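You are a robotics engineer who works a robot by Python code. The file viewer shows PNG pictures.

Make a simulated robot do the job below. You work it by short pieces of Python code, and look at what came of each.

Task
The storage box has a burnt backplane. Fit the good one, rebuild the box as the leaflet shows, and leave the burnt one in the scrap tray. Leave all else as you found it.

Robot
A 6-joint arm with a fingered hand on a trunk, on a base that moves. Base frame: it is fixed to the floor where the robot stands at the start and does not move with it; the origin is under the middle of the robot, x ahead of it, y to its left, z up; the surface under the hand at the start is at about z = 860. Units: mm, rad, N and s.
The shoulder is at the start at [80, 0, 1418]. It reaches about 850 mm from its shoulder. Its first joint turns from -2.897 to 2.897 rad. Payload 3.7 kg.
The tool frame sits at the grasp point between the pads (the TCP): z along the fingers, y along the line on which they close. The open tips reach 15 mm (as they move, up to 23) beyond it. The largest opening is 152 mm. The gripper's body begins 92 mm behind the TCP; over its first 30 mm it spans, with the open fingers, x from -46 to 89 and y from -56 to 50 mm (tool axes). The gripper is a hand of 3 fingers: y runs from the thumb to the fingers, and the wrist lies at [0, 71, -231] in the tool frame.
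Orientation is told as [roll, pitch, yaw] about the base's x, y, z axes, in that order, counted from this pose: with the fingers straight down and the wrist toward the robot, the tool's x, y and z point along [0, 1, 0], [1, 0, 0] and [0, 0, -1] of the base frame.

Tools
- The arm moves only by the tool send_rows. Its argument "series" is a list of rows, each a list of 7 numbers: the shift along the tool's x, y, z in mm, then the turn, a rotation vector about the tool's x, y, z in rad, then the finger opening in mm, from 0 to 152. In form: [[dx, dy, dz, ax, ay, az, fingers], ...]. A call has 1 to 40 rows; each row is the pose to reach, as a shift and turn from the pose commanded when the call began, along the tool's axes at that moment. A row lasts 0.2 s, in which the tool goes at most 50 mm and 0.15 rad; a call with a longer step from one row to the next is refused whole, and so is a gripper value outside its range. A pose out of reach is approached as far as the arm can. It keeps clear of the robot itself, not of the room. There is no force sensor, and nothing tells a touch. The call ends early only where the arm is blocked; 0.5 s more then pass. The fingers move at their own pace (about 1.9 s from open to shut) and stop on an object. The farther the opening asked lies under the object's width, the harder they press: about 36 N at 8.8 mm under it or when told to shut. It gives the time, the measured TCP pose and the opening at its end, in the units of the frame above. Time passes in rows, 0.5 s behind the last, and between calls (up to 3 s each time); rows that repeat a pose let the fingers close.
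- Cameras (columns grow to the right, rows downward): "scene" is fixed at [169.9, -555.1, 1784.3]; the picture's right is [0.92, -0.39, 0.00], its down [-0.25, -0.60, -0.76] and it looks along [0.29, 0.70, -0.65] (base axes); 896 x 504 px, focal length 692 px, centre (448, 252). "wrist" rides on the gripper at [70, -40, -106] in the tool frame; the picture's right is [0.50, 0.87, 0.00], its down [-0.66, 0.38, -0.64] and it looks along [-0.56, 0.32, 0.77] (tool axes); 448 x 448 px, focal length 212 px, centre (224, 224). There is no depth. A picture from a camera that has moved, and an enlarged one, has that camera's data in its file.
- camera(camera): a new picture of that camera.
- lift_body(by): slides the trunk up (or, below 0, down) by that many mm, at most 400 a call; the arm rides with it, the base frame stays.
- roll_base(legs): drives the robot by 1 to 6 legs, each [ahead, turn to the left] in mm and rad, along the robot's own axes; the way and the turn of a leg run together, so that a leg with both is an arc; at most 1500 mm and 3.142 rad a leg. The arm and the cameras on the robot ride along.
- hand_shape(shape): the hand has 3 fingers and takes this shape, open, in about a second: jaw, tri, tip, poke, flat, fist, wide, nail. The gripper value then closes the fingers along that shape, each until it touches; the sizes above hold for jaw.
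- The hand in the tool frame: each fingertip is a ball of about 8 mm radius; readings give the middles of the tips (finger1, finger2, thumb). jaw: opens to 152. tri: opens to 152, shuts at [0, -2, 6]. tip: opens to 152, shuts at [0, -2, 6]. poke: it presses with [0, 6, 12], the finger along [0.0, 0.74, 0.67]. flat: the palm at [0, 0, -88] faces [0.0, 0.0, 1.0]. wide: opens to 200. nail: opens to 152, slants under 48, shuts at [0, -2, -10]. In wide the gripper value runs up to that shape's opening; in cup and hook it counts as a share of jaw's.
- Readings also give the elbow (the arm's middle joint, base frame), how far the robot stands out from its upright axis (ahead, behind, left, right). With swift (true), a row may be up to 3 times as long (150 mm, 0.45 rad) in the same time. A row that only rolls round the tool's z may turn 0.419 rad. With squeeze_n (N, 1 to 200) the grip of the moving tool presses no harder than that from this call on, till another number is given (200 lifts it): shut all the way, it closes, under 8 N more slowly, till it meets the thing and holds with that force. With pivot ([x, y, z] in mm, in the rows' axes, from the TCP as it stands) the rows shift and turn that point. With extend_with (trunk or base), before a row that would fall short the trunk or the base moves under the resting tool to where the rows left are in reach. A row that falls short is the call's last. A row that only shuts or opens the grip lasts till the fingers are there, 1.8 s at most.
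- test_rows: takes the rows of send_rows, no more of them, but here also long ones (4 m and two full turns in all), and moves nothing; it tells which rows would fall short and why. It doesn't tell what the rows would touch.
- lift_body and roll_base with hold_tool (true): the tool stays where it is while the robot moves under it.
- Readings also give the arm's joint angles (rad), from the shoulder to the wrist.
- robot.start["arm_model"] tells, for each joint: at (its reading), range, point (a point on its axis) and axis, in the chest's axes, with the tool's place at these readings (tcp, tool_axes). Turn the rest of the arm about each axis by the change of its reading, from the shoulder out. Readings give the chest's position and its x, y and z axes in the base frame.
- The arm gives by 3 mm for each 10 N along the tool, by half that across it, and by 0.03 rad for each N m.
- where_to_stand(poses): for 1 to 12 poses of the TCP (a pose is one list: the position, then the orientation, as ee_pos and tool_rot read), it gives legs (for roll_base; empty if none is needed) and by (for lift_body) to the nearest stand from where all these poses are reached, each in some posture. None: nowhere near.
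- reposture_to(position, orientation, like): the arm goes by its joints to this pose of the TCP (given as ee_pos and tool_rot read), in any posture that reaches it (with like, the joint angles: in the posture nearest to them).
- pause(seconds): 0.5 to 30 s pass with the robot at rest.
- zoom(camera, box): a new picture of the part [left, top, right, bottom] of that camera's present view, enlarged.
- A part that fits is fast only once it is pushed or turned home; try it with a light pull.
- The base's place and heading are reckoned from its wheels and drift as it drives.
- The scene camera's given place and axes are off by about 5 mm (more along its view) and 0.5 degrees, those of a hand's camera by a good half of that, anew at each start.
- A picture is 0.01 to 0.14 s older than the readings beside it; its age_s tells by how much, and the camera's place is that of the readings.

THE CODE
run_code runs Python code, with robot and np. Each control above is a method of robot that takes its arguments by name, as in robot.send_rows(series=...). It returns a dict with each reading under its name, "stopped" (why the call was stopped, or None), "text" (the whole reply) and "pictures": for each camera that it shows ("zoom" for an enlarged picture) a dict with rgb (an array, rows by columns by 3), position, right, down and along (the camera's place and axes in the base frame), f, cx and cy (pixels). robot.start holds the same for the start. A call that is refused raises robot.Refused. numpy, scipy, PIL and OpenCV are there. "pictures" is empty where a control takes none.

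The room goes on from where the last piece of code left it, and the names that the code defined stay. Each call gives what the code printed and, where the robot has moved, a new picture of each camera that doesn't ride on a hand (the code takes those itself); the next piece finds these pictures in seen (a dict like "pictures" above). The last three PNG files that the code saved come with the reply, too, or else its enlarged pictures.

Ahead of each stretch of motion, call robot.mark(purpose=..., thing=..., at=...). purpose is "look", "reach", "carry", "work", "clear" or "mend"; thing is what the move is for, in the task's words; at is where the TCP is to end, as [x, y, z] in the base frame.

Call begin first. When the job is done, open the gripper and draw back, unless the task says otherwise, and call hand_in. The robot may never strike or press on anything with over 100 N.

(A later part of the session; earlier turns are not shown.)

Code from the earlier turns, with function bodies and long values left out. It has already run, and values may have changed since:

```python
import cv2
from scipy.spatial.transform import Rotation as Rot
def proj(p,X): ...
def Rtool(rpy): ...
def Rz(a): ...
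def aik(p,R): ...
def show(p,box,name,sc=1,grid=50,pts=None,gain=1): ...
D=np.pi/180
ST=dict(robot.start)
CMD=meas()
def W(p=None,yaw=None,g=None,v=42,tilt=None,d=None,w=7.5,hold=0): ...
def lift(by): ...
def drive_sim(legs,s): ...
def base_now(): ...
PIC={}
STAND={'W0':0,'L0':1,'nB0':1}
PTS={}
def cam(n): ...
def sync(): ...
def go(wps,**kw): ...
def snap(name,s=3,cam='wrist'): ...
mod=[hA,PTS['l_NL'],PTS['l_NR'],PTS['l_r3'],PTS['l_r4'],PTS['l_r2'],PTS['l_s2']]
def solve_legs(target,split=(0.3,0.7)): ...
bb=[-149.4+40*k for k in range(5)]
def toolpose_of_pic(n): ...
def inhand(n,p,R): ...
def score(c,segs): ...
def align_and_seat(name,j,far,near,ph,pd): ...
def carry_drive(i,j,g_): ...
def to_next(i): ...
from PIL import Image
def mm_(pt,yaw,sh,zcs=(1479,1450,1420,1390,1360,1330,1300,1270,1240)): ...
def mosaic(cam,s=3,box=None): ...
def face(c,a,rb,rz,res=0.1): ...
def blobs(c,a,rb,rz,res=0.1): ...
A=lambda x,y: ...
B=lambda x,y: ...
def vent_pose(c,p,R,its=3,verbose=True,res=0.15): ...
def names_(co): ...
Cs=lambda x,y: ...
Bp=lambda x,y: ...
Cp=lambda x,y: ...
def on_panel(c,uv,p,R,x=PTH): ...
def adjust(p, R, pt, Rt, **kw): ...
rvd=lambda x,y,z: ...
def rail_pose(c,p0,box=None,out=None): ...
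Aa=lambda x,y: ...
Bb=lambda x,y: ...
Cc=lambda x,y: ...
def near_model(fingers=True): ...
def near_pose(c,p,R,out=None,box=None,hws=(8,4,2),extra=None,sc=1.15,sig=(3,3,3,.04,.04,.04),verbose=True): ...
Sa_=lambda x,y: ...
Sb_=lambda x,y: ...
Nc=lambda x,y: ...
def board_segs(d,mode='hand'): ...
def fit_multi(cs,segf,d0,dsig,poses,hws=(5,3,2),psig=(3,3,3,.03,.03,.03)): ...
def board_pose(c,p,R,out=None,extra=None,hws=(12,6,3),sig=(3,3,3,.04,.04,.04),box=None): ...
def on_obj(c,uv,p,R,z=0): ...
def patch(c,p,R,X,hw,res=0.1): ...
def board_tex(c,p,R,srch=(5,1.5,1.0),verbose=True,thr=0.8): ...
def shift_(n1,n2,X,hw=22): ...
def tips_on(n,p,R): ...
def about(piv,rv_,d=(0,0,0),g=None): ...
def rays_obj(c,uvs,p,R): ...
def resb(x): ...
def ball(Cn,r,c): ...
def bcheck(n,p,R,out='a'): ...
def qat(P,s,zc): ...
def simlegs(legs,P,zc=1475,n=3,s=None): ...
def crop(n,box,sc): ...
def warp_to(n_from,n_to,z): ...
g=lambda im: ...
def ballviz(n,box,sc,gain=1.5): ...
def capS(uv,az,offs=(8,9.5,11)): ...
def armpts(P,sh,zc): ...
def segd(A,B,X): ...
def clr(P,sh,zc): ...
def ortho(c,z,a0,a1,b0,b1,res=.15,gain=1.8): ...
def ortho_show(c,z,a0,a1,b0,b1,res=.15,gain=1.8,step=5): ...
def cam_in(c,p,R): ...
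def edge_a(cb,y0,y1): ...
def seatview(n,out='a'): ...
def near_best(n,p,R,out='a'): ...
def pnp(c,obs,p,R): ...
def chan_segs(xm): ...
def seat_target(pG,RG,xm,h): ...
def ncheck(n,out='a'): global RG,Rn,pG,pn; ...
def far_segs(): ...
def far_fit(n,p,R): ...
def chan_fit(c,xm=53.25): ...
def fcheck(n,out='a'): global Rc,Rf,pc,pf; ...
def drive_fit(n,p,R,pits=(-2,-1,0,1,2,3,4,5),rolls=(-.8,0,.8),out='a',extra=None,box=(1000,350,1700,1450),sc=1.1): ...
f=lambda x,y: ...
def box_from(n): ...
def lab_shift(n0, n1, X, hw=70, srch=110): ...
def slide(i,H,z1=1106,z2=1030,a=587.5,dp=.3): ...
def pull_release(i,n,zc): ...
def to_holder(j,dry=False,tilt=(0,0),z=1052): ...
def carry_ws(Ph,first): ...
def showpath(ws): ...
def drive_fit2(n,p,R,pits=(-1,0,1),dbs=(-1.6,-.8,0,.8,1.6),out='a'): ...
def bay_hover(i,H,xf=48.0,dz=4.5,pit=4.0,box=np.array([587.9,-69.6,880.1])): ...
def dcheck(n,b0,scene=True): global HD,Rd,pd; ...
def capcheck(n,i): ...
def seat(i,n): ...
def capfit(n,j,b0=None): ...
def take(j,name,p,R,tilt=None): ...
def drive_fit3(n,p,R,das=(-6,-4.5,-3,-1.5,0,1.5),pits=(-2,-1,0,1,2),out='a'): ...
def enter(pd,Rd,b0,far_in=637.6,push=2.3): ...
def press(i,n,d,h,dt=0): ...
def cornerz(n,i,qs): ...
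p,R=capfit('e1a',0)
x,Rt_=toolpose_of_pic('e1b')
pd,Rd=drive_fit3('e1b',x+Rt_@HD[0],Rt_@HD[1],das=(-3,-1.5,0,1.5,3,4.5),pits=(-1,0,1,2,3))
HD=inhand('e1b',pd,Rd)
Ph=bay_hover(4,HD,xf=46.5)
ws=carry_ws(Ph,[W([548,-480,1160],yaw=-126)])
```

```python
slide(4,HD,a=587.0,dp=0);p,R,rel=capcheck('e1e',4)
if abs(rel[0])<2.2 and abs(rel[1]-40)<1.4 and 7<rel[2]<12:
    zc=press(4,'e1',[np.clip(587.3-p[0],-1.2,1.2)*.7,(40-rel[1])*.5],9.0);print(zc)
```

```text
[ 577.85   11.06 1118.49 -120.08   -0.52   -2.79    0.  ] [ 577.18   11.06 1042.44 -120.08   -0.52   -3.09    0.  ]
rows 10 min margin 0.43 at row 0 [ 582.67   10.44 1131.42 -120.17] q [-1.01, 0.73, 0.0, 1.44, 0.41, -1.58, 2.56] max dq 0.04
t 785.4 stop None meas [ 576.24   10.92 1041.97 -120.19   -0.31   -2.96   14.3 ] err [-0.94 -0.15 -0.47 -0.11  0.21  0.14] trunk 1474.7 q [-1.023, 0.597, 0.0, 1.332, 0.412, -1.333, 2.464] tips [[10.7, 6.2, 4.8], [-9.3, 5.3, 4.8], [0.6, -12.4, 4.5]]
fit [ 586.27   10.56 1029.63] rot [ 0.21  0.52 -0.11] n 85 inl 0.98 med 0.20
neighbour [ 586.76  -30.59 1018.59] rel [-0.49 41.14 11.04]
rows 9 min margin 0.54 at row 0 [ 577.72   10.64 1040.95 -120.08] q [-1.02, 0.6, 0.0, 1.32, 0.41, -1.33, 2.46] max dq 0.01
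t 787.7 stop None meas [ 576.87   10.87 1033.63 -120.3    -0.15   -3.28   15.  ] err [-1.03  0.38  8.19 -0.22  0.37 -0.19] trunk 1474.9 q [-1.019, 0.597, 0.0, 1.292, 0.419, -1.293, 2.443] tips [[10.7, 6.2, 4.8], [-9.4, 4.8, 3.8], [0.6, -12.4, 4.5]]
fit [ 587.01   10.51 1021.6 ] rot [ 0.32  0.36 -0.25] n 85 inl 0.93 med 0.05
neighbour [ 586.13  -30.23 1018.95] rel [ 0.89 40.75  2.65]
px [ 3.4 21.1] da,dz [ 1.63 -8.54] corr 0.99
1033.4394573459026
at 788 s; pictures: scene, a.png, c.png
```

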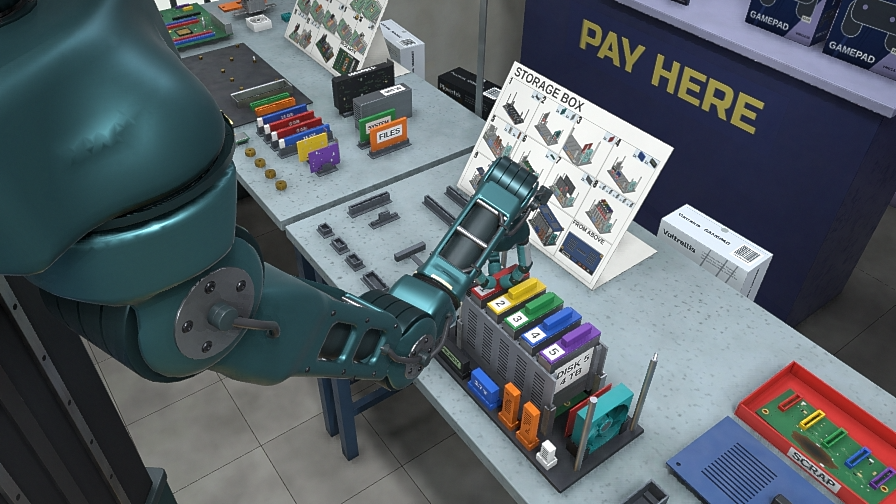

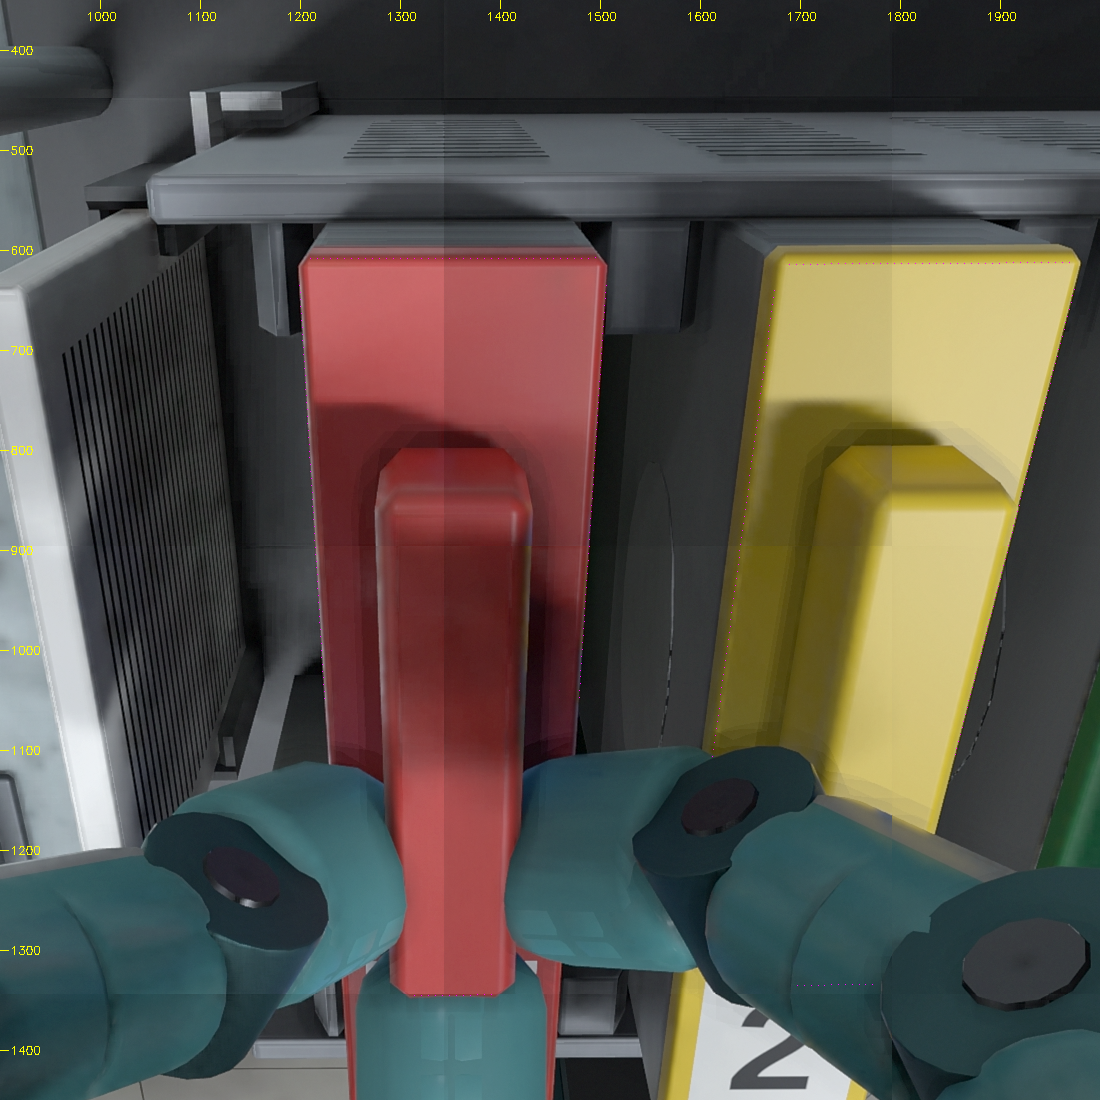

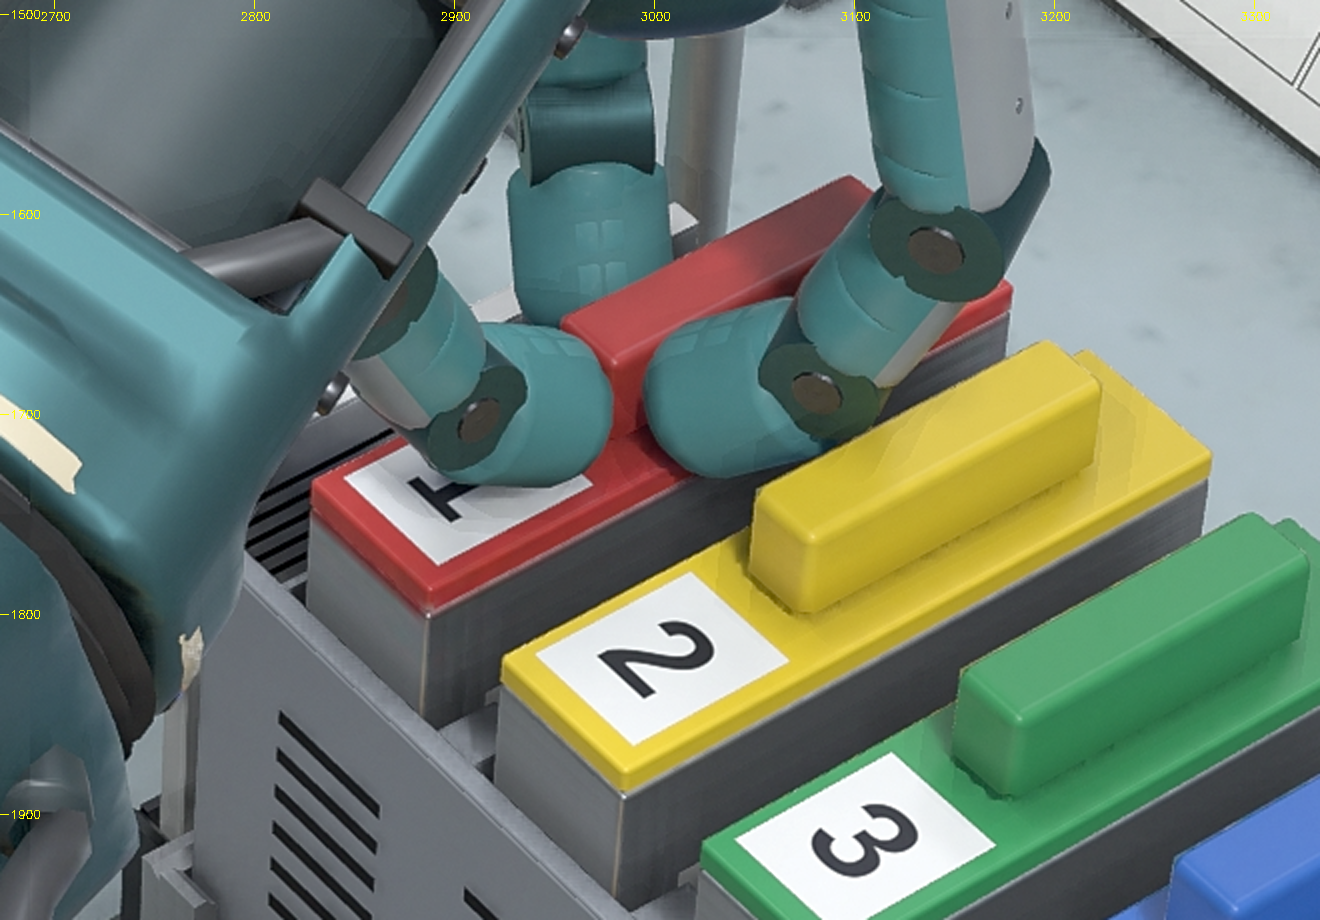

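```python
cornerz('Se1f',4,[((428,613),4),((624,795),3)])
for k in [k for k in PIC if k.startswith('lid')]:
    m=PIC[k];st=m.get('st',{});print(k,m['rgb'].shape,st.get('t'),m.get('cmd'),st.get('fingertips'),st.get('finger_gap'),STAND.get(k))
print(mod if 'mod' in globals() else None)
```

```text
4 [ 537.42   -2.3  1017.45]
3 [ 537.4   -42.3  1017.26]
lid0 (1344, 1344, 3) 256.4 [ 591.88  -91.2  1088.   -120.24    0.      0.     52.  ] [[28.5, 17.0, 5.6], [-30.7, 17.5, 6.6], [-0.5, -33.3, 6.0]] 51.1 1
lid1 (1344, 1344, 3) 259.2 [ 593.29  -89.12 1060.5  -120.24    0.      0.      0.  ] [[13.6, 8.2, 6.6], [-19.0, 11.0, 5.7], [0.1, -20.1, 6.9]] 21.2 1
lid2 (1344, 1344, 3) 261.6 [ 593.29  -89.12 1088.5  -120.24    0.      0.      0.  ] [[5.9, 3.2, 5.1], [-20.1, 10.6, 5.9], [0.4, -4.9, -0.9]] 17.1 1
lid3 (1344, 1344, 3) 263.6 [ 594.09  -93.12 1102.5  -120.24   -6.      2.      0.  ] [[5.2, 2.3, 4.7], [-19.8, 12.0, 5.5], [0.0, -5.7, 0.8]] 16.6 1
lid4 (1344, 1344, 3) 268.4 [ 717.63 -501.16  969.81 -119.37   -3.81    3.07    0.  ] [[5.2, 2.3, 4.7], [-19.9, 10.8, 6.1], [0.3, -6.1, -0.9]] 16.6 1
lid5 (1344, 1344, 3) 270.9 [ 717.63 -501.16  894.31 -119.37   -3.81    3.07    0.  ] [[5.2, 2.3, 4.7], [-19.9, 10.8, 6.1], [0.3, -6.1, -0.9]] 16.9 1
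lid6 (1344, 1344, 3) 273.9 [ 690. -480. 1000. -128.    0.    0.   44.] [[26.5, 14.5, 6.4], [-26.2, 15.0, 6.2], [-0.9, -31.4, 5.3]] 44.8 1
[array([ 528.9 ,   73.29, 1043.4 ]), array([ 517.3 ,   86.36, 1043.44]), array([ 515.45, -263.43, 1043.42]), array([ 628.67, -154.26, 1043.5 ]), array([ 628.34, -223.84, 1043.5 ]), array([ 545.96, -223.57, 1043.48]), array([ 547.34,   46.  , 1043.49])]
at 788 s; pictures: none, as the robot has not moved
```

```python
Image.fromarray(np.hstack([cv2.resize(PIC[k]['rgb'],(900,900),interpolation=cv2.INTER_AREA) for k in ('lid1','lid4')])).save('a.png')
Image.fromarray(np.hstack([cv2.resize(PIC[k]['rgb'],(900,900),interpolation=cv2.INTER_AREA) for k in ('lid2','lid6')])).save('b.png')
m=PIC['Se1a'];show(m,(2700,340,4100,1760),'c',sc=1,grid=0,gain=1.0)
print(PTS.keys() if 'PTS' in globals() else None)
print({k:v for k,v in PTS.items() if k[:2] in('l_','n_')})
```

```text
dict_keys(['H_fl', 'H_fr', 'H_nl', 'H_nr', 'b_c1', 'b_c2', 'b_c3', 'b_fl', 'b_h1', 'b_h2', 'b_nl', 'b_nr', 'd_1fl', 'd_1fr', 'd_1nl', 'd_1nr', 'h_1', 'h_2', 'h_3', 'h_4', 'h_5', 'h_6', 'h_7', 'h_8', 'h_9', 'l_FL', 'l_FR', 'l_NL', 'l_NR', 'l_r1', 'l_r2', 'l_r3', 'l_r4', 'l_s1', 'l_s2', 'n_A', 'n_B', 't_FL', 'c_4fr', 'c_4nl', 'c_4nr', 'c_5fr', 'c_5nl', 'f_fl', 'f_fr', 'f_nl', 'k_4fl', 'k_4fr', 'k_4nl', 'k_4nr', 'k_5fr', 'k_5nl', 'x_pNR'])
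{'l_FL': array([ 660.38,   84.93, 1043.4 ]), 'l_FR': array([ 659.56, -264.57, 1043.38]), 'l_NL': array([ 517.41,   86.17, 1043.43]), 'l_NR': array([ 515.76, -263.84, 1043.41]), 'l_r1': array([ 546.59, -154.39, 1043.38]), 'l_r2': array([ 546.26, -223.88, 1043.47]), 'l_r3': array([ 628.89, -154.25, 1043.47]), 'l_r4': array([ 628.75, -224.03, 1043.51]), 'l_s1': array([ 547.64,  -24.41, 1043.5 ]), 'l_s2': array([ 547.54,   45.76, 1043.47]), 'n_A': array([ 529.02,   73.06, 1058.29]), 'n_B': array([ 647.46, -251.2 , 1058.35])}
at 788 s; pictures: a.png, b.png, c.png
```

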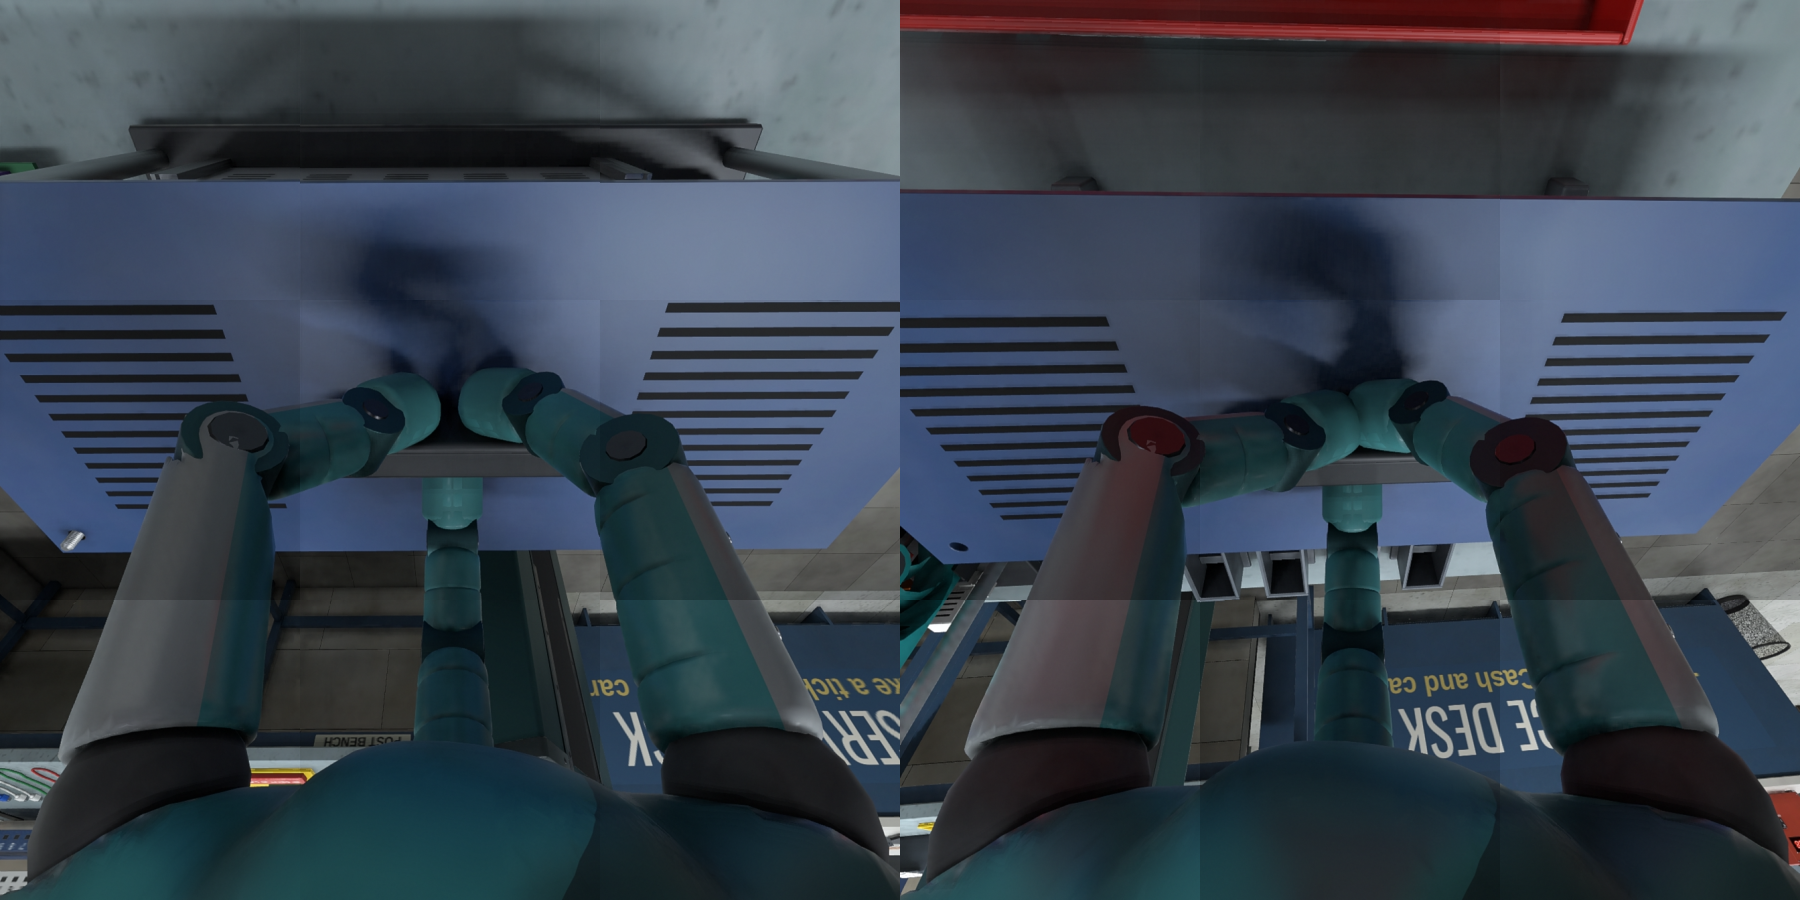

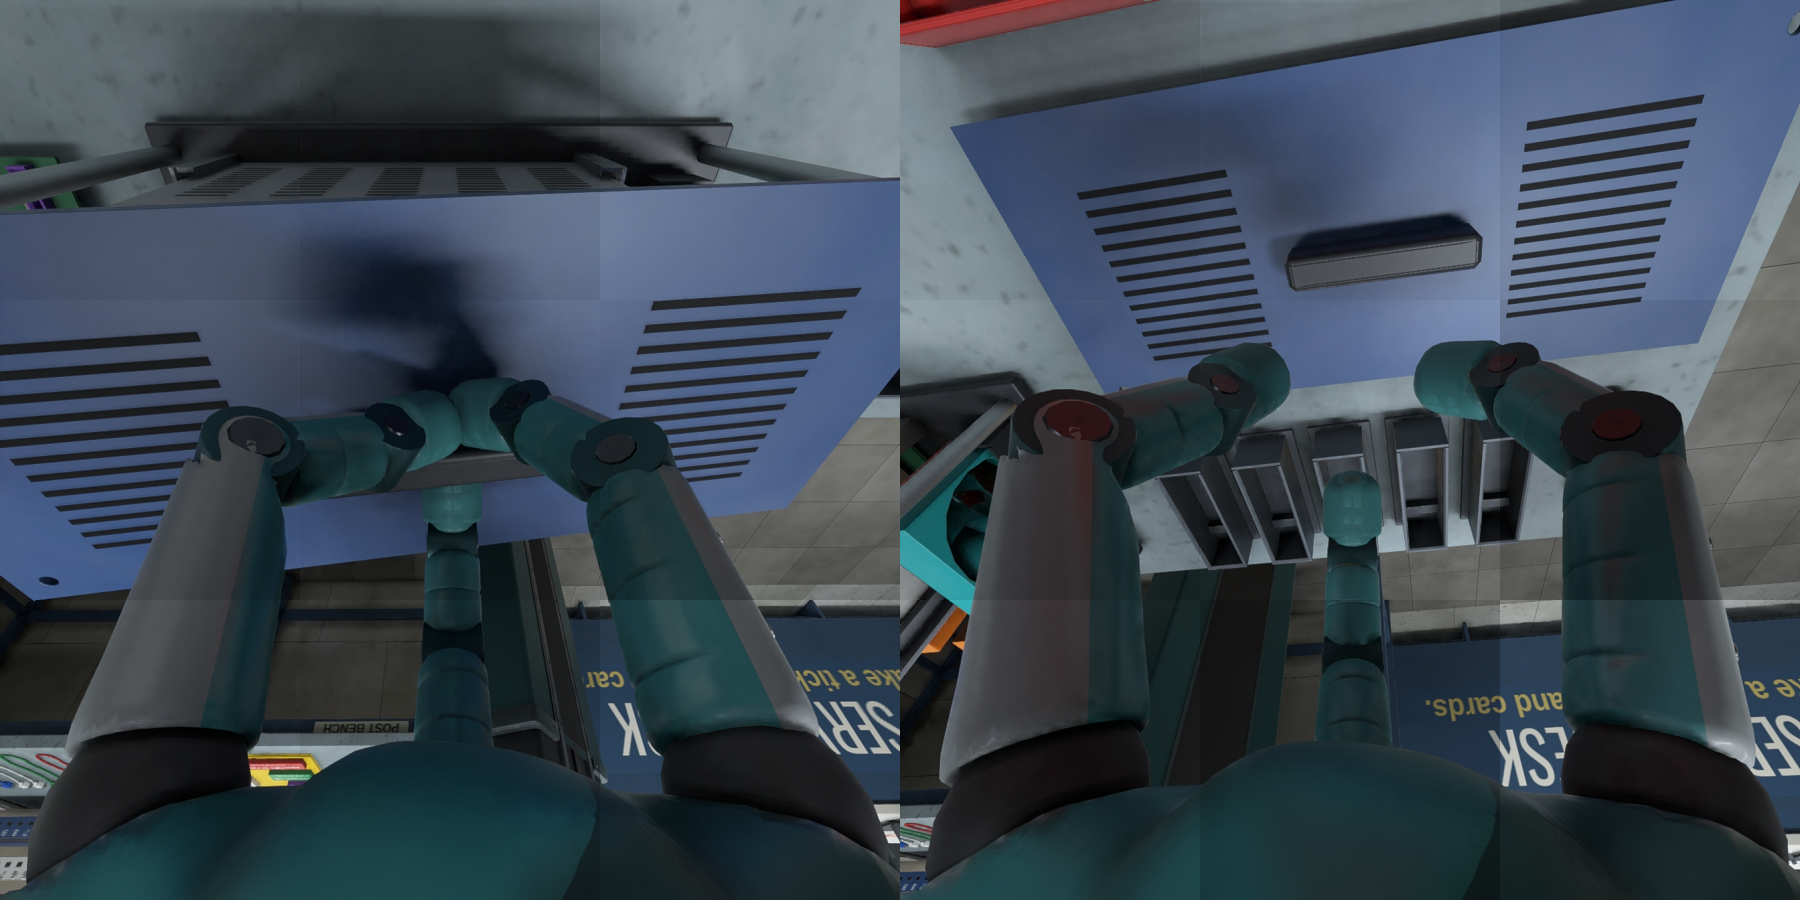

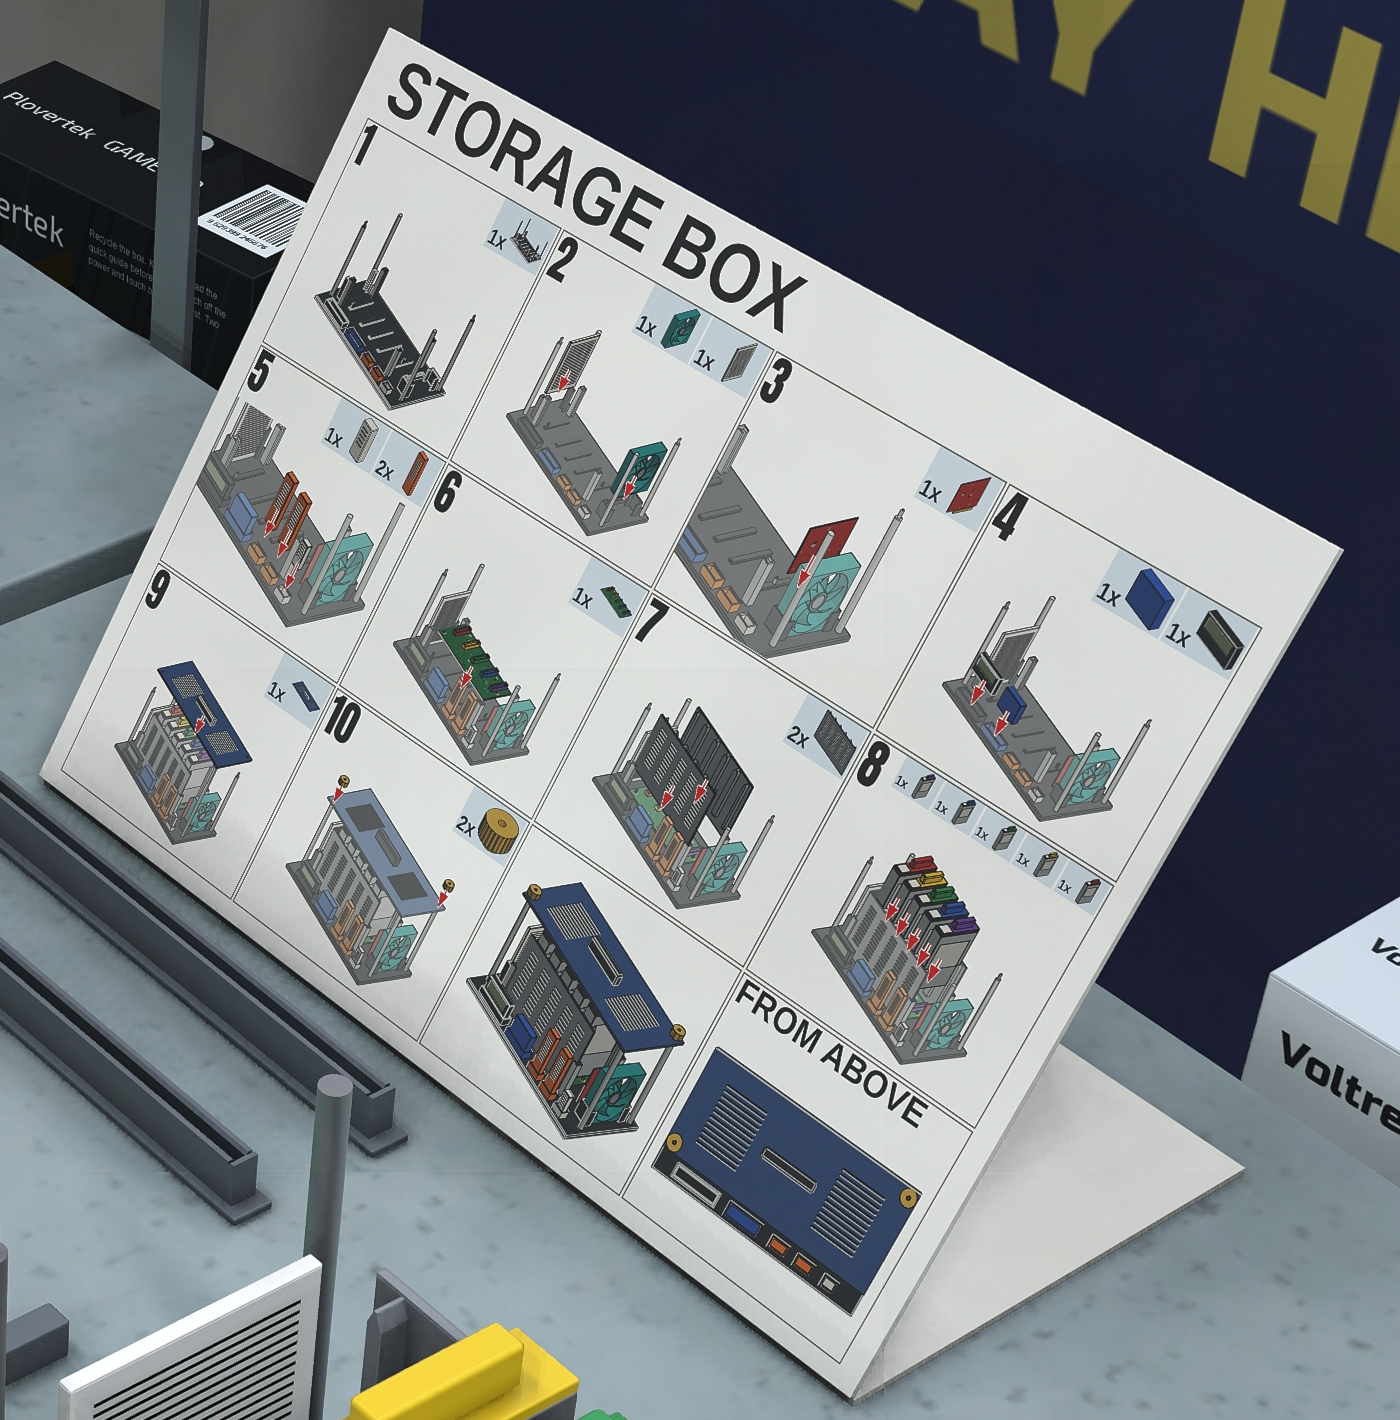

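```python
for k,m in PIC.items():
    if k[0]=='S' or 'st' not in m: continue
    st=m['st'];tp=np.array(st['fingertips']);r=np.linalg.norm(tp[:,:2],axis=1)
    if st['finger_gap']-m['cmd'][6]>2.5: print(k,st['t'],np.round(m['cmd'],1).tolist(),'r',r.round(1).tolist(),'z',tp[:,2].tolist(),st['finger_gap'])
```

```text
Traceback (most recent call last):
  File "code264", line 4, in <module>
    if st['finger_gap']-m['cmd'][6]>2.5: print(k,st['t'],np.round(m['cmd'],1).tolist(),'r',r.round(1).tolist(),'z',tp[:,2].tolist(),st['finger_gap'])
                        ~^^^^^^^
KeyError: 'cmd'
at 788 s; pictures: none, as the robot has not moved
```

```python
for k,m in PIC.items():
    if k[0]=='S' or 'st' not in m or 'cmd' not in m or 'fingertips' not in m['st']: continue
    st=m['st'];tp=np.array(st['fingertips']);r=np.linalg.norm(tp[:,:2],axis=1)
    if st['finger_gap']-m['cmd'][6]>2.5 and st['t']<690: print(k,st['t'],np.round(m['cmd'],1).tolist(),'r',r.round(1).tolist(),'z',tp[:,2].tolist(),st['finger_gap'])
```

```text
6.2] 22.2
tmp 490.8 [600.8, -68.3, 893.9, -120.0, 0.0, 0.0, 0.0] r [58.7, 53.4, 59.7] z [5.9, 5.6, 5.3] 98.1
nB10 86.7 [647.9, -251.0, 1062.8, -83.5, 0.0, 0.0, 0.0] r [14.9, 16.5, 19.8] z [4.8, 4.6, 4.5] 24.2
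nB11 112.6 [647.9, -251.0, 1063.1, -83.5, 0.0, 0.0, 0.0] r [14.7, 16.2, 22.3] z [5.4, 5.7, 5.8] 20.3
nB12 135.3 [647.8, -251.0, 1064.0, -84.0, 0.0, 0.0, 0.0] r [14.5, 16.7, 20.1] z [4.8, 4.9, 4.8] 22.6
pB 140.7 [580.0, -645.0, 875.5, -150.0, 0.0, 0.0, 0.0] r [14.5, 16.7, 20.1] z [4.8, 4.9, 4.8] 23.1
nA1 153.0 [531.1, 72.6, 1058.7, -18.0, 0.0, 0.0, 0.0] r [16.1, 16.1, 19.9] z [5.0, 5.4, 5.0] 23.6
nA2 229.5 [531.1, 72.6, 1061.8, -18.0, 0.0, 0.0, 0.0] r [16.1, 15.4, 20.4] z [6.3, 6.1, 5.5] 21.4
nA3 235.8 [531.1, 72.5, 1063.8, -20.0, 0.0, 0.0, 0.0] r [15.0, 15.0, 21.0] z [4.9, 5.7, 6.0] 22.5
nA4 242.3 [531.1, 72.5, 1062.9, -20.0, 0.0, 0.0, 0.0] r [13.9, 16.6, 20.1] z [5.3, 4.9, 5.1] 23.2
pA 250.3 [505.0, -647.0, 875.3, -150.0, 0.0, 0.0, 0.0] r [13.9, 16.6, 20.1] z [5.3, 4.9, 5.1] 23.4
lid1 259.2 [593.3, -89.1, 1060.5, -120.2, 0.0, 0.0, 0.0] r [15.9, 22.0, 20.1] z [6.6, 5.7, 6.9] 21.2
lid2 261.6 [593.3, -89.1, 1088.5, -120.2, 0.0, 0.0, 0.0] r [6.7, 22.7, 4.9] z [5.1, 5.9, -0.9] 17.1
lid3 263.6 [594.1, -93.1, 1102.5, -120.2, -6.0, 2.0, 0.0] r [5.7, 23.2, 5.7] z [4.7, 5.5, 0.8] 16.6
lid4 268.4 [717.6, -501.2, 969.8, -119.4, -3.8, 3.1, 0.0] r [5.7, 22.6, 6.1] z [4.7, 6.1, -0.9] 16.6
lid5 270.9 [717.6, -501.2, 894.3, -119.4, -3.8, 3.1, 0.0] r [5.7, 22.6, 6.1] z [4.7, 6.1, -0.9] 16.9
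g5 284.0 [594.5, -145.4, 1034.8, -150.1, 0.0, 0.0, 9.0] r [22.1, 9.1, 6.8] z [5.6, 1.3, 1.0] 22.6
g1b 293.2 [596.0, 5.3, 1033.3, -90.2, 0.0, 0.0, 0.0] r [20.5, 18.1, 22.0] z [6.6, 8.9, 6.8] 21.1
g1c 294.2 [596.0, 5.3, 1037.3, -90.2, 0.0, 0.0, 0.0] r [1.6, 12.9, 23.6] z [-3.5, 7.8, 6.6] 18.9
g1e 300.6 [582.3, 11.4, 1035.3, -120.2, 0.0, 0.0, 0.0] r [14.5, 11.4, 11.9] z [4.2, 5.0, 5.0] 12.1
g1f 302.3 [582.3, 11.4, 1049.3, -120.2, 0.0, 0.0, 0.0] r [14.5, 11.4, 11.9] z [4.2, 5.0, 5.0] 12.1
g1g 304.8 [580.8, 11.1, 1214.0, -120.2, 0.0, 0.0, 0.0] r [14.5, 10.5, 11.9] z [4.2, 5.0, 5.0] 12.0
h1 309.7 [528.0, -567.5, 1062.3, -120.3, 0.6, -2.6, 0.0] r [14.5, 10.2, 11.9] z [4.2, 3.6, 5.0] 12.3
h1b 313.6 [528.8, -567.7, 1019.4, -120.3, 0.5, -2.6, 0.0] r [14.5, 10.2, 11.9] z [4.2, 3.6, 5.0] 13.1
h1c 315.3 [528.8, -567.7, 1049.0, -120.3, 0.5, -2.6, 0.0] r [14.5, 9.8, 11.9] z [4.2, 3.6, 5.0] 12.9
h1d 320.6 [528.5, -567.9, 1019.5, -120.3, 0.5, -2.6, 0.0] r [14.5, 9.8, 11.9] z [4.2, 3.6, 5.0] 12.9
h2 339.7 [530.6, -512.7, 1049.5, -120.1, 0.0, 0.0, 0.0] r [14.0, 11.5, 11.9] z [5.2, 4.0, 4.9] 12.4
h3 361.8 [530.0, -457.0, 1049.5, -120.1, 0.0, 0.0, 0.0] r [12.8, 11.3, 13.9] z [4.9, 4.2, 4.3] 13.5
h4 382.3 [530.6, -405.1, 1046.5, -120.1, 0.0, 0.0, 0.0] r [12.4, 12.5, 13.2] z [3.2, 3.5, 3.9] 16.3
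h5 403.0 [530.3, -346.4, 1048.1, -120.1, 0.0, 0.0, 0.0] r [12.0, 12.7, 12.6] z [4.0, 4.4, 5.5] 13.9
p6 436.5 [792.2, 287.7, 1120.4, -118.8, 6.0, 2.4, 16.0] r [8.5, 20.3, 9.4] z [0.7, 5.2, 1.2] 21.7
p7 438.4 [792.2, 287.7, 1001.4, -118.8, 6.0, 2.4, 16.0] r [8.5, 21.0, 9.4] z [0.7, 5.7, 1.2] 21.6
p8 439.7 [791.1, 287.8, 993.4, -117.0, 6.0, 3.7, 16.0] r [8.5, 21.0, 9.4] z [0.7, 5.7, 1.2] 21.6
p9 441.5 [791.7, 287.7, 980.7, -117.1, 5.2, 4.0, 16.0] r [9.2, 21.0, 9.4] z [1.0, 5.7, 1.2] 21.6
p10 442.8 [791.8, 289.6, 968.0, -117.2, 4.2, 4.1, 16.0] r [9.2, 21.0, 8.9] z [1.0, 5.7, 0.8] 21.6
n1 453.0 [538.4, -49.7, 984.0, -120.0, 0.0, 0.0, 0.0] r [14.3, 9.1, 12.6] z [6.2, 5.8, 6.0] 10.0
n2 456.6 [537.6, -50.7, 1065.0, -120.0, 0.0, 0.0, 0.0] r [12.8, 7.9, 12.6] z [5.2, 5.3, 6.0] 10.3
n3 462.8 [731.0, 332.9, 1005.4, -120.0, -0.7, -1.0, 0.0] r [12.8, 7.9, 13.3] z [5.2, 5.3, 4.5] 10.7
n4 464.1 [730.7, 332.1, 999.6, -120.2, -1.1, -1.1, 0.0] r [12.8, 7.9, 13.3] z [5.2, 5.3, 4.5] 10.7
n5 465.8 [731.1, 333.0, 988.3, -120.1, -0.5, -1.0, 0.0] r [12.8, 7.9, 13.3] z [5.2, 5.3, 4.5] 10.7
n6 467.1 [732.2, 331.5, 976.5, -120.0, 0.4, -0.6, 0.0] r [12.8, 8.9, 13.3] z [5.2, 4.7, 4.5] 10.7
o2 477.4 [586.1, -69.8, 891.2, -120.0, 0.0, 0.0, 0.0] r [13.2, 11.9, 14.9] z [6.0, 5.9, 5.6] 9.4
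o3 478.6 [586.1, -69.8, 899.2, -120.0, 0.0, 0.0, 0.0] r [10.9, 5.0, 8.7] z [4.9, 2.5, 4.0] 9.6
o6 484.9 [608.1, -69.3, 885.4, -120.0, 0.0, 0.0, 0.0] r [62.4, 70.5, 63.5] z [6.0, 4.2, 6.6] 114.0
o7 486.2 [608.1, -69.3, 892.4, -120.0, 0.0, 0.0, 0.0] r [52.9, 61.5, 52.1] z [5.4, 6.7, 6.0] 100.6
o9 490.8 [600.8, -68.3, 893.9, -120.0, 0.0, 0.0, 0.0] r [58.7, 53.4, 59.7] z [5.9, 5.6, 5.3] 98.1
o10 491.8 [600.9, -68.3, 894.6, -120.0, 0.0, 1.3, 0.0] r [58.7, 53.4, 59.7] z [5.9, 5.6, 5.3] 97.8
o11 492.9 [600.6, -68.3, 898.6, -120.0, 0.0, 0.3, 0.0] r [49.7, 34.2, 50.8] z [6.0, 3.7, 5.1] 77.0
o14 503.7 [597.1, -68.6, 889.9, -120.0, 0.0, -2.7, 0.0] r [60.5, 60.1, 60.8] z [6.4, 6.0, 6.3] 103.3
o15 505.2 [597.1, -68.6, 898.9, -120.0, 0.0, -2.7, 0.0] r [45.7, 18.5, 31.1] z [5.7, -0.8, 2.0] 60.6
g3n 538.8 [586.2, -68.6, 876.5, -120.0, 0.0, 0.0, 0.0] r [15.3, 13.7, 15.0] z [-9.0, -9.0, -8.9] 11.3
g4n 540.6 [586.2, -68.6, 884.0, -120.0, 0.0, 0.0, 0.0] r [15.6, 8.9, 13.9] z [-9.0, -11.7, -8.6] 8.6
g5n 544.7 [581.6, -68.6, 877.4, -120.0, 0.0, 0.0, 5.0] r [14.1, 8.5, 14.7] z [-9.8, -10.9, -9.5] 10.1
g6n 546.0 [582.0, -68.6, 884.0, -120.0, 0.0, 0.0, 5.0] r [14.5, 6.3, 14.1] z [-9.4, -12.5, -8.7] 8.0
g7n 547.7 [583.0, -68.6, 896.0, -120.0, 0.0, 0.0, 5.0] r [14.5, 6.3, 14.1] z [-9.4, -12.5, -10.7] 8.0
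g8n 552.8 [790.0, -270.0, 1075.0, -122.0, 0.0, -2.0, 5.0] r [14.5, 7.2, 14.1] z [-9.4, -10.4, -10.7] 8.4
g9n 568.9 [868.0, -436.0, 930.0, -125.5, 0.0, -2.2, 5.0] r [15.2, 7.2, 14.1] z [-9.8, -10.4, -10.7] 8.4
g10n 571.0 [868.0, -439.0, 865.5, -125.5, -0.6, -1.4, 5.0] r [15.2, 5.7, 14.1] z [-9.8, -11.3, -10.7] 8.3
gb2 585.1 [596.6, 244.7, 878.4, -119.4, 0.0, 0.0, 5.0] r [15.8, 4.7, 13.8] z [-10.2, -25.1, -11.0] 10.1
gb4 588.3 [595.0, 244.0, 935.0, -118.5, 0.0, 0.0, 5.0] r [14.6, 3.5, 12.9] z [-9.3, -15.5, -8.8] 7.8
gb5 590.3 [595.0, 244.0, 935.0, -118.5, 0.0, 0.0, 5.0] r [14.6, 3.5, 12.9] z [-9.3, -15.5, -8.8] 7.7
gb6 596.0 [583.5, -70.0, 950.0, -118.5, -1.1, 1.6, 5.0] r [14.6, 3.5, 12.9] z [-9.3, -15.5, -8.8] 7.7
gb7 597.9 [582.6, -65.2, 893.8, -118.4, -0.9, 2.4, 5.0] r [14.6, 3.5, 12.9] z [-9.3, -15.5, -8.8] 7.7
gb8 599.6 [582.5, -64.4, 886.8, -118.3, -0.7, 2.4, 5.0] r [14.6, 3.5, 12.9] z [-9.3, -15.5, -8.8] 7.6
gb9 601.3 [582.7, -65.3, 881.3, -118.3, -0.7, 2.4, 5.0] r [14.6, 3.2, 12.9] z [-9.3, -16.5, -8.8] 7.7
q0 680.9 [578.8, -148.1, 1042.0, -120.3, -0.8, -3.6, 0.0] r [13.6, 10.4, 12.5] z [5.4, 4.3, 4.3] 15.3
q1 618.1 [731.8, 332.2, 1062.8, -120.0, 0.0, 0.0, 0.0] r [13.7, 8.9, 13.1] z [4.8, 5.1, 5.1] 12.0
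q2 684.5 [578.4, -148.1, 1024.5, -120.3, -0.8, -3.6, 0.0] r [14.2, 10.4, 12.5] z [3.8, 4.3, 4.3] 15.8
q3 625.6 [536.6, -46.5, 1035.6, -119.6, -1.6, -0.7, 0.0] r [13.7, 7.6, 13.1] z [4.8, 4.9, 5.1] 12.0
q4 628.5 [537.0, -46.1, 980.6, -119.8, -1.6, -0.7, 0.0] r [12.5, 7.6, 13.1] z [5.2, 4.9, 5.1] 13.0
r1 641.6 [788.0, 310.2, 981.0, -120.0, 0.0, -0.0, 0.0] r [6.6, 12.8, 6.3] z [4.4, 6.8, 4.6] 2.7
r2 643.6 [788.0, 310.2, 1102.0, -120.0, 0.0, -0.0, 0.0] r [6.6, 12.8, 6.3] z [4.4, 6.8, 4.6] 2.7
r3 648.6 [645.6, -69.3, 1052.0, -119.7, -0.5, 2.8, 0.0] r [6.6, 12.8, 6.2] z [4.4, 6.8, 4.1] 2.7
r4 650.4 [647.3, -68.8, 1038.0, -119.4, -0.6, 3.1, 0.0] r [6.6, 12.8, 6.2] z [3.7, 6.8, 4.1] 2.7
r5 653.4 [646.0, -69.3, 983.5, -119.4, -0.3, 2.8, 0.0] r [6.6, 12.8, 6.2] z [3.7, 6.8, 4.1] 2.6
d5b 667.1 [530.7, -351.0, 1019.8, -120.1, 0.1, -0.0, 0.0] r [13.6, 11.4, 11.4] z [5.4, 4.2, 5.1] 15.0
d5c 669.7 [530.7, -351.0, 1063.8, -120.1, 0.1, -0.0, 0.0] r [13.6, 10.4, 12.5] z [5.4, 4.3, 4.3] 15.0
d5d 673.8 [585.6, -148.7, 1150.9, -120.1, -0.9, 1.2, 0.0] r [13.6, 10.4, 12.5] z [5.4, 4.3, 4.3] 15.3
d5e 675.7 [590.6, -148.0, 1143.8, -120.1, -0.9, 1.2, 0.0] r [13.6, 10.4, 12.5] z [5.4, 4.3, 4.3] 15.2
d5f 677.6 [586.0, -147.6, 1136.0, -120.1, -0.9, -0.8, 0.0] r [13.6, 10.4, 12.5] z [5.4, 4.3, 4.3] 15.2
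d5g 680.9 [578.8, -148.1, 1042.0, -120.3, -0.8, -3.6, 0.0] r [13.6, 10.4, 12.5] z [5.4, 4.3, 4.3] 15.3
at 788 s; pictures: none, as the robot has not moved
```

```python
sL=np.array([181,-282,-61*D])
lg,cost=solve_legs(sL,split=(.9,.1));print(lg,cost)
s=base_now();P=np.array([577,10,1100,-120,0,0,40.])
rel=Rz(-s[2])@np.r_[P[:2]-s[:2],0]
for d,t in lg:
    for k in range(4):
        s=drive_sim([[d/4,t/4]],s);print(s[:2].round(),round(s[2]/D),'tcp',(s[:2]+(Rz(s[2])@rel)[:2]).round())
for nm,P in dict(rest=[706.5,-529.6,896,-150.6,0,0],resth=[706.5,-529.6,940,-150.6,0,0],mid=[680,-400,1100,-150,6,0],mid2=[680,-400,1100,-150,-6,0],box=[588,-121,1058,-150,6,0],box2=[588,-121,1100,-150,6,0],nutB=[582,-645,875.4,-150,0,0],nutA=[508,-643.5,875.4,-150,0,0]).items():
    print(nm,[(zc_,round(float(qat(np.array(P+[0]),sL,zc_)[1]),2)) for zc_ in (1474,1450,1430,1417,1400)],qat(np.array(P+[0]),sL,1474)[0])
c=cam('Se1a');print(c['position'])
u=proj(c,[529,73,1045]);show(c,(u[0]-60,u[1]-60,u[0]+60,u[1]+60),'a',sc=7,grid=0)
u=proj(c,[647.5,-251,1045]);show(c,(u[0]-60,u[1]-60,u[0]+60,u[1]+60),'b',sc=7,grid=0)
c=cam('S1');u=proj(c,[706,-499,881]);show(c,(u[0]-600,u[1]-500,u[0]+600,u[1]+300),'c',sc=1,grid=0)
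```

```text
[[np.float64(180.9143486031605), np.float64(0.1737124306252367)], [np.float64(20.101594289240055), np.float64(-0.5738949298959095)]] 1.248630144390754e-20
[  52. -197.] -36 tcp [605.   7.]
[  89. -222.] -33 tcp [633.   5.]
[ 127. -246.] -31 tcp [661.   5.]
[ 167. -268.] -28 tcp [689.   6.]
[ 171. -271.] -36 tcp [727. -74.]
[ 175. -274.] -45 tcp [ 753. -159.]
[ 178. -278.] -53 tcp [ 767. -247.]
[ 181. -282.] -61 tcp [ 768. -336.]
rest [(1474, 0.18), (1450, 0.32), (1430, 0.43), (1417, 0.5), (1400, 0.59)] [-0.6   0.62  0.    0.73  0.67 -1.03  1.9 ]
resth [(1474, 0.43), (1450, 0.56), (1430, 0.65), (1417, 0.62), (1400, 0.57)] [-0.6   0.57  0.    1.    0.61 -1.2   2.05]
mid [(1474, 0.31), (1450, 0.25), (1430, 0.2), (1417, 0.17), (1400, 0.12)] [-0.8   0.48  0.    1.78  0.56 -1.7   2.62]
mid2 [(1474, 0.29), (1450, 0.22), (1430, 0.16), (1417, 0.13), (1400, 0.08)] [-0.92  0.47  0.    1.83  0.33 -1.72  2.58]
box [(1474, -0.1), (1450, -0.09), (1430, -0.09), (1417, -0.08), (1400, -0.08)] [-1.57  0.26  0.    1.96  0.08 -1.47 -3.1 ]
box2 [(1474, -0.09), (1450, -0.08), (1430, -0.07), (1417, -0.07), (1400, -0.07)] [-1.57  0.33  0.    2.04  0.08 -1.62 -3.09]
nutB [(1474, 0.29), (1450, 0.44), (1430, 0.56), (1417, 0.53), (1400, 0.48)] [-0.24  0.51  0.    0.86  0.72 -1.28  1.61]
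nutA [(1474, 0.55), (1450, 0.47), (1430, 0.41), (1417, 0.37), (1400, 0.33)] [-0.1   0.32  0.    1.18  0.7  -1.46  1.59]
[  32.02 -581.37 1782.15]
at 788 s; pictures: a.png, b.png, c.png
```

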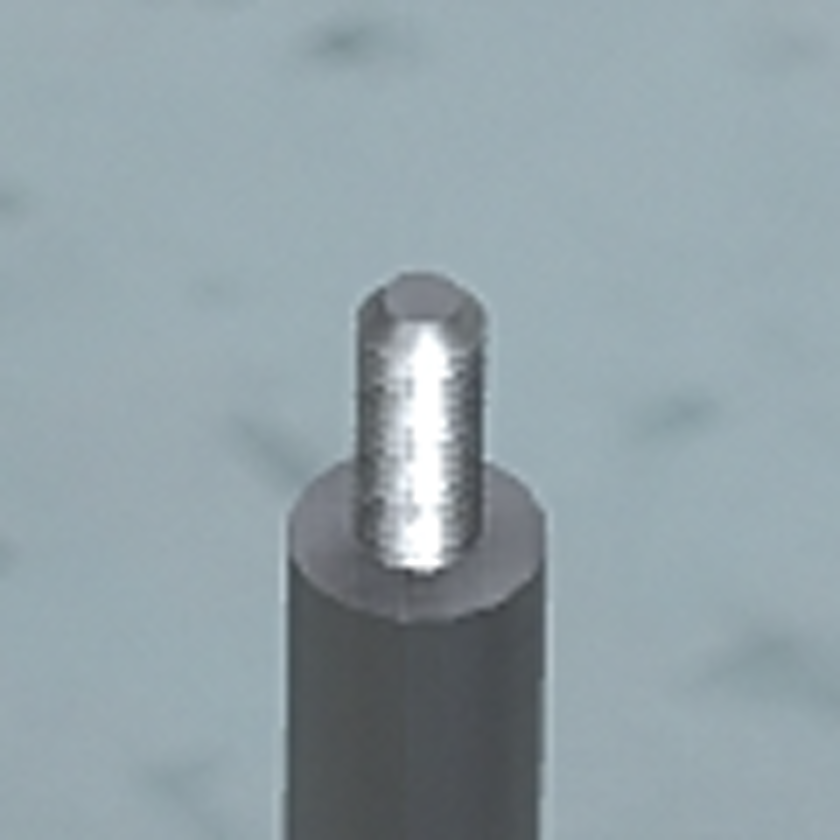

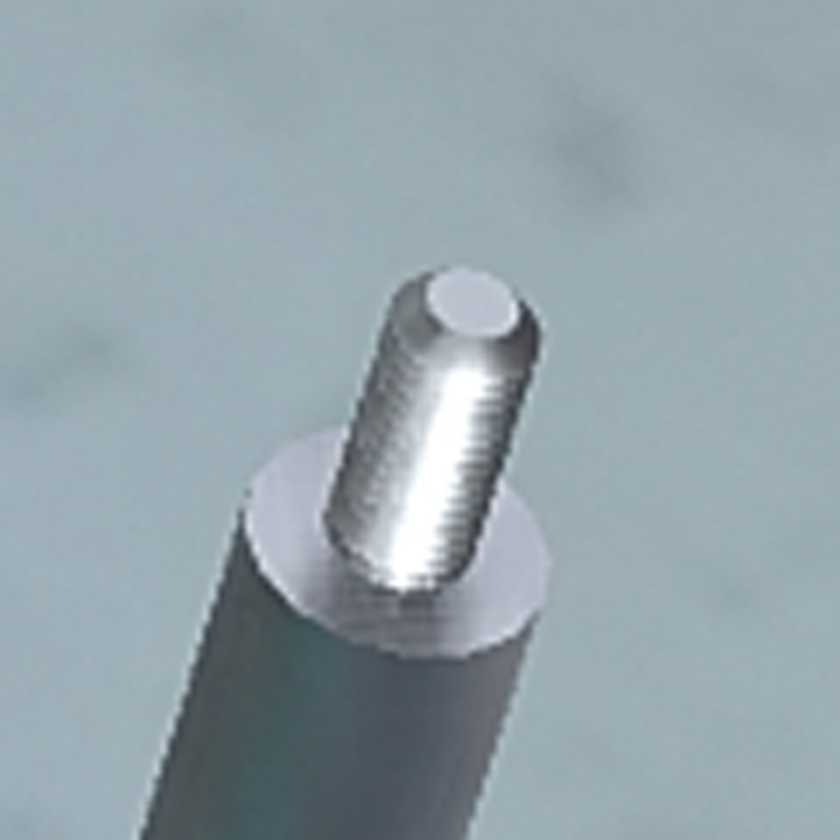

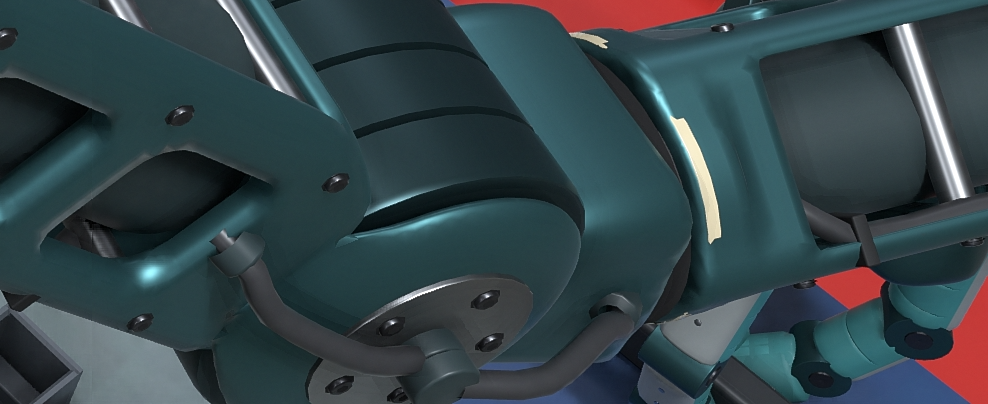

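```python
def stroke(pt,sa,sb,zc,lim=.04,step=6):
    ys=np.arange(-270,90,step);ok=[];qs=[]
    for y in ys:
        q,m=aik(np.array(pt,float)-[sa-80,sb,zc],Rtool([0,0,y*D]));ok.append(q is not None and m>lim);qs.append(q)
    best=(0,0,0);i=0
    while i<len(ys):
        if ok[i]:
            j=i
            while j+1<len(ys) and ok[j+1] and np.abs(qs[j+1]-qs[j]).max()<.7: j+=1
            if ys[j]-ys[i]>best[0]: best=(int(ys[j]-ys[i]),int(ys[i]),int(ys[j]))
            i=j+1
        else: i+=1
    return best
import time;t0=time.time()
for sa in (80,150,220,290):
    for sb in (-350,-270,-190,-110):
        print(sa,sb,'A',[stroke([529,73,1060],sa,sb,z) for z in (1474,1380)],'B',[stroke([647.5,-251,1060],sa,sb,z) for z in (1474,1380)])
print(time.time()-t0)
Image.fromarray(cv2.resize(PIC['S1']['rgb'],(1344,756),interpolation=cv2.INTER_AREA)).save('a.png')
```

```text
80 -350 A [(36, -186, -150), (54, -204, -150)] B [(72, -252, -180), (84, -270, -186)]
80 -270 A [(78, -234, -156), (84, -240, -156)] B [(78, -168, -90), (90, -162, -72)]
80 -190 A [(90, -252, -162), (54, -222, -168)] B [(72, -270, -198), (90, -174, -84)]
80 -110 A [(72, -246, -174), (48, -222, -174)] B [(66, -270, -204), (78, -180, -102)]
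150 -350 A [(78, -222, -144), (96, -240, -144)] B [(84, -264, -180), (54, -240, -186)]
150 -270 A [(84, -234, -150), (54, -210, -156)] B [(78, -270, -192), (54, -246, -192)]
150 -190 A [(72, -228, -156), (36, -198, -162)] B [(78, -174, -96), (54, -258, -204)]
150 -110 A [(60, -228, -168), (24, -138, -114)] B [(84, -180, -96), (60, -270, -210)]
220 -350 A [(90, -228, -138), (60, -204, -144)] B [(66, -246, -180), (30, -216, -186)]
220 -270 A [(72, -216, -144), (36, -186, -150)] B [(60, -252, -192), (24, -222, -198)]
220 -190 A [(60, -126, -66), (12, -168, -156)] B [(60, -264, -204), (30, -234, -204)]
220 -110 A [(54, -216, -162), (0, 0, 0)] B [(66, -186, -120), (30, -246, -216)]
290 -350 A [(78, -210, -132), (48, -102, -54)] B [(54, -150, -96), (0, 0, 0)]
290 -270 A [(60, -198, -138), (18, -162, -144)] B [(48, -240, -192), (0, 0, 0)]
290 -190 A [(54, -198, -144), (0, 0, 0)] B [(48, -252, -204), (0, 0, 0)]
290 -110 A [(42, -198, -156), (0, 0, 0)] B [(54, -270, -216), (0, 0, 0)]
0.5746462345123291
at 788 s; pictures: a.png
```

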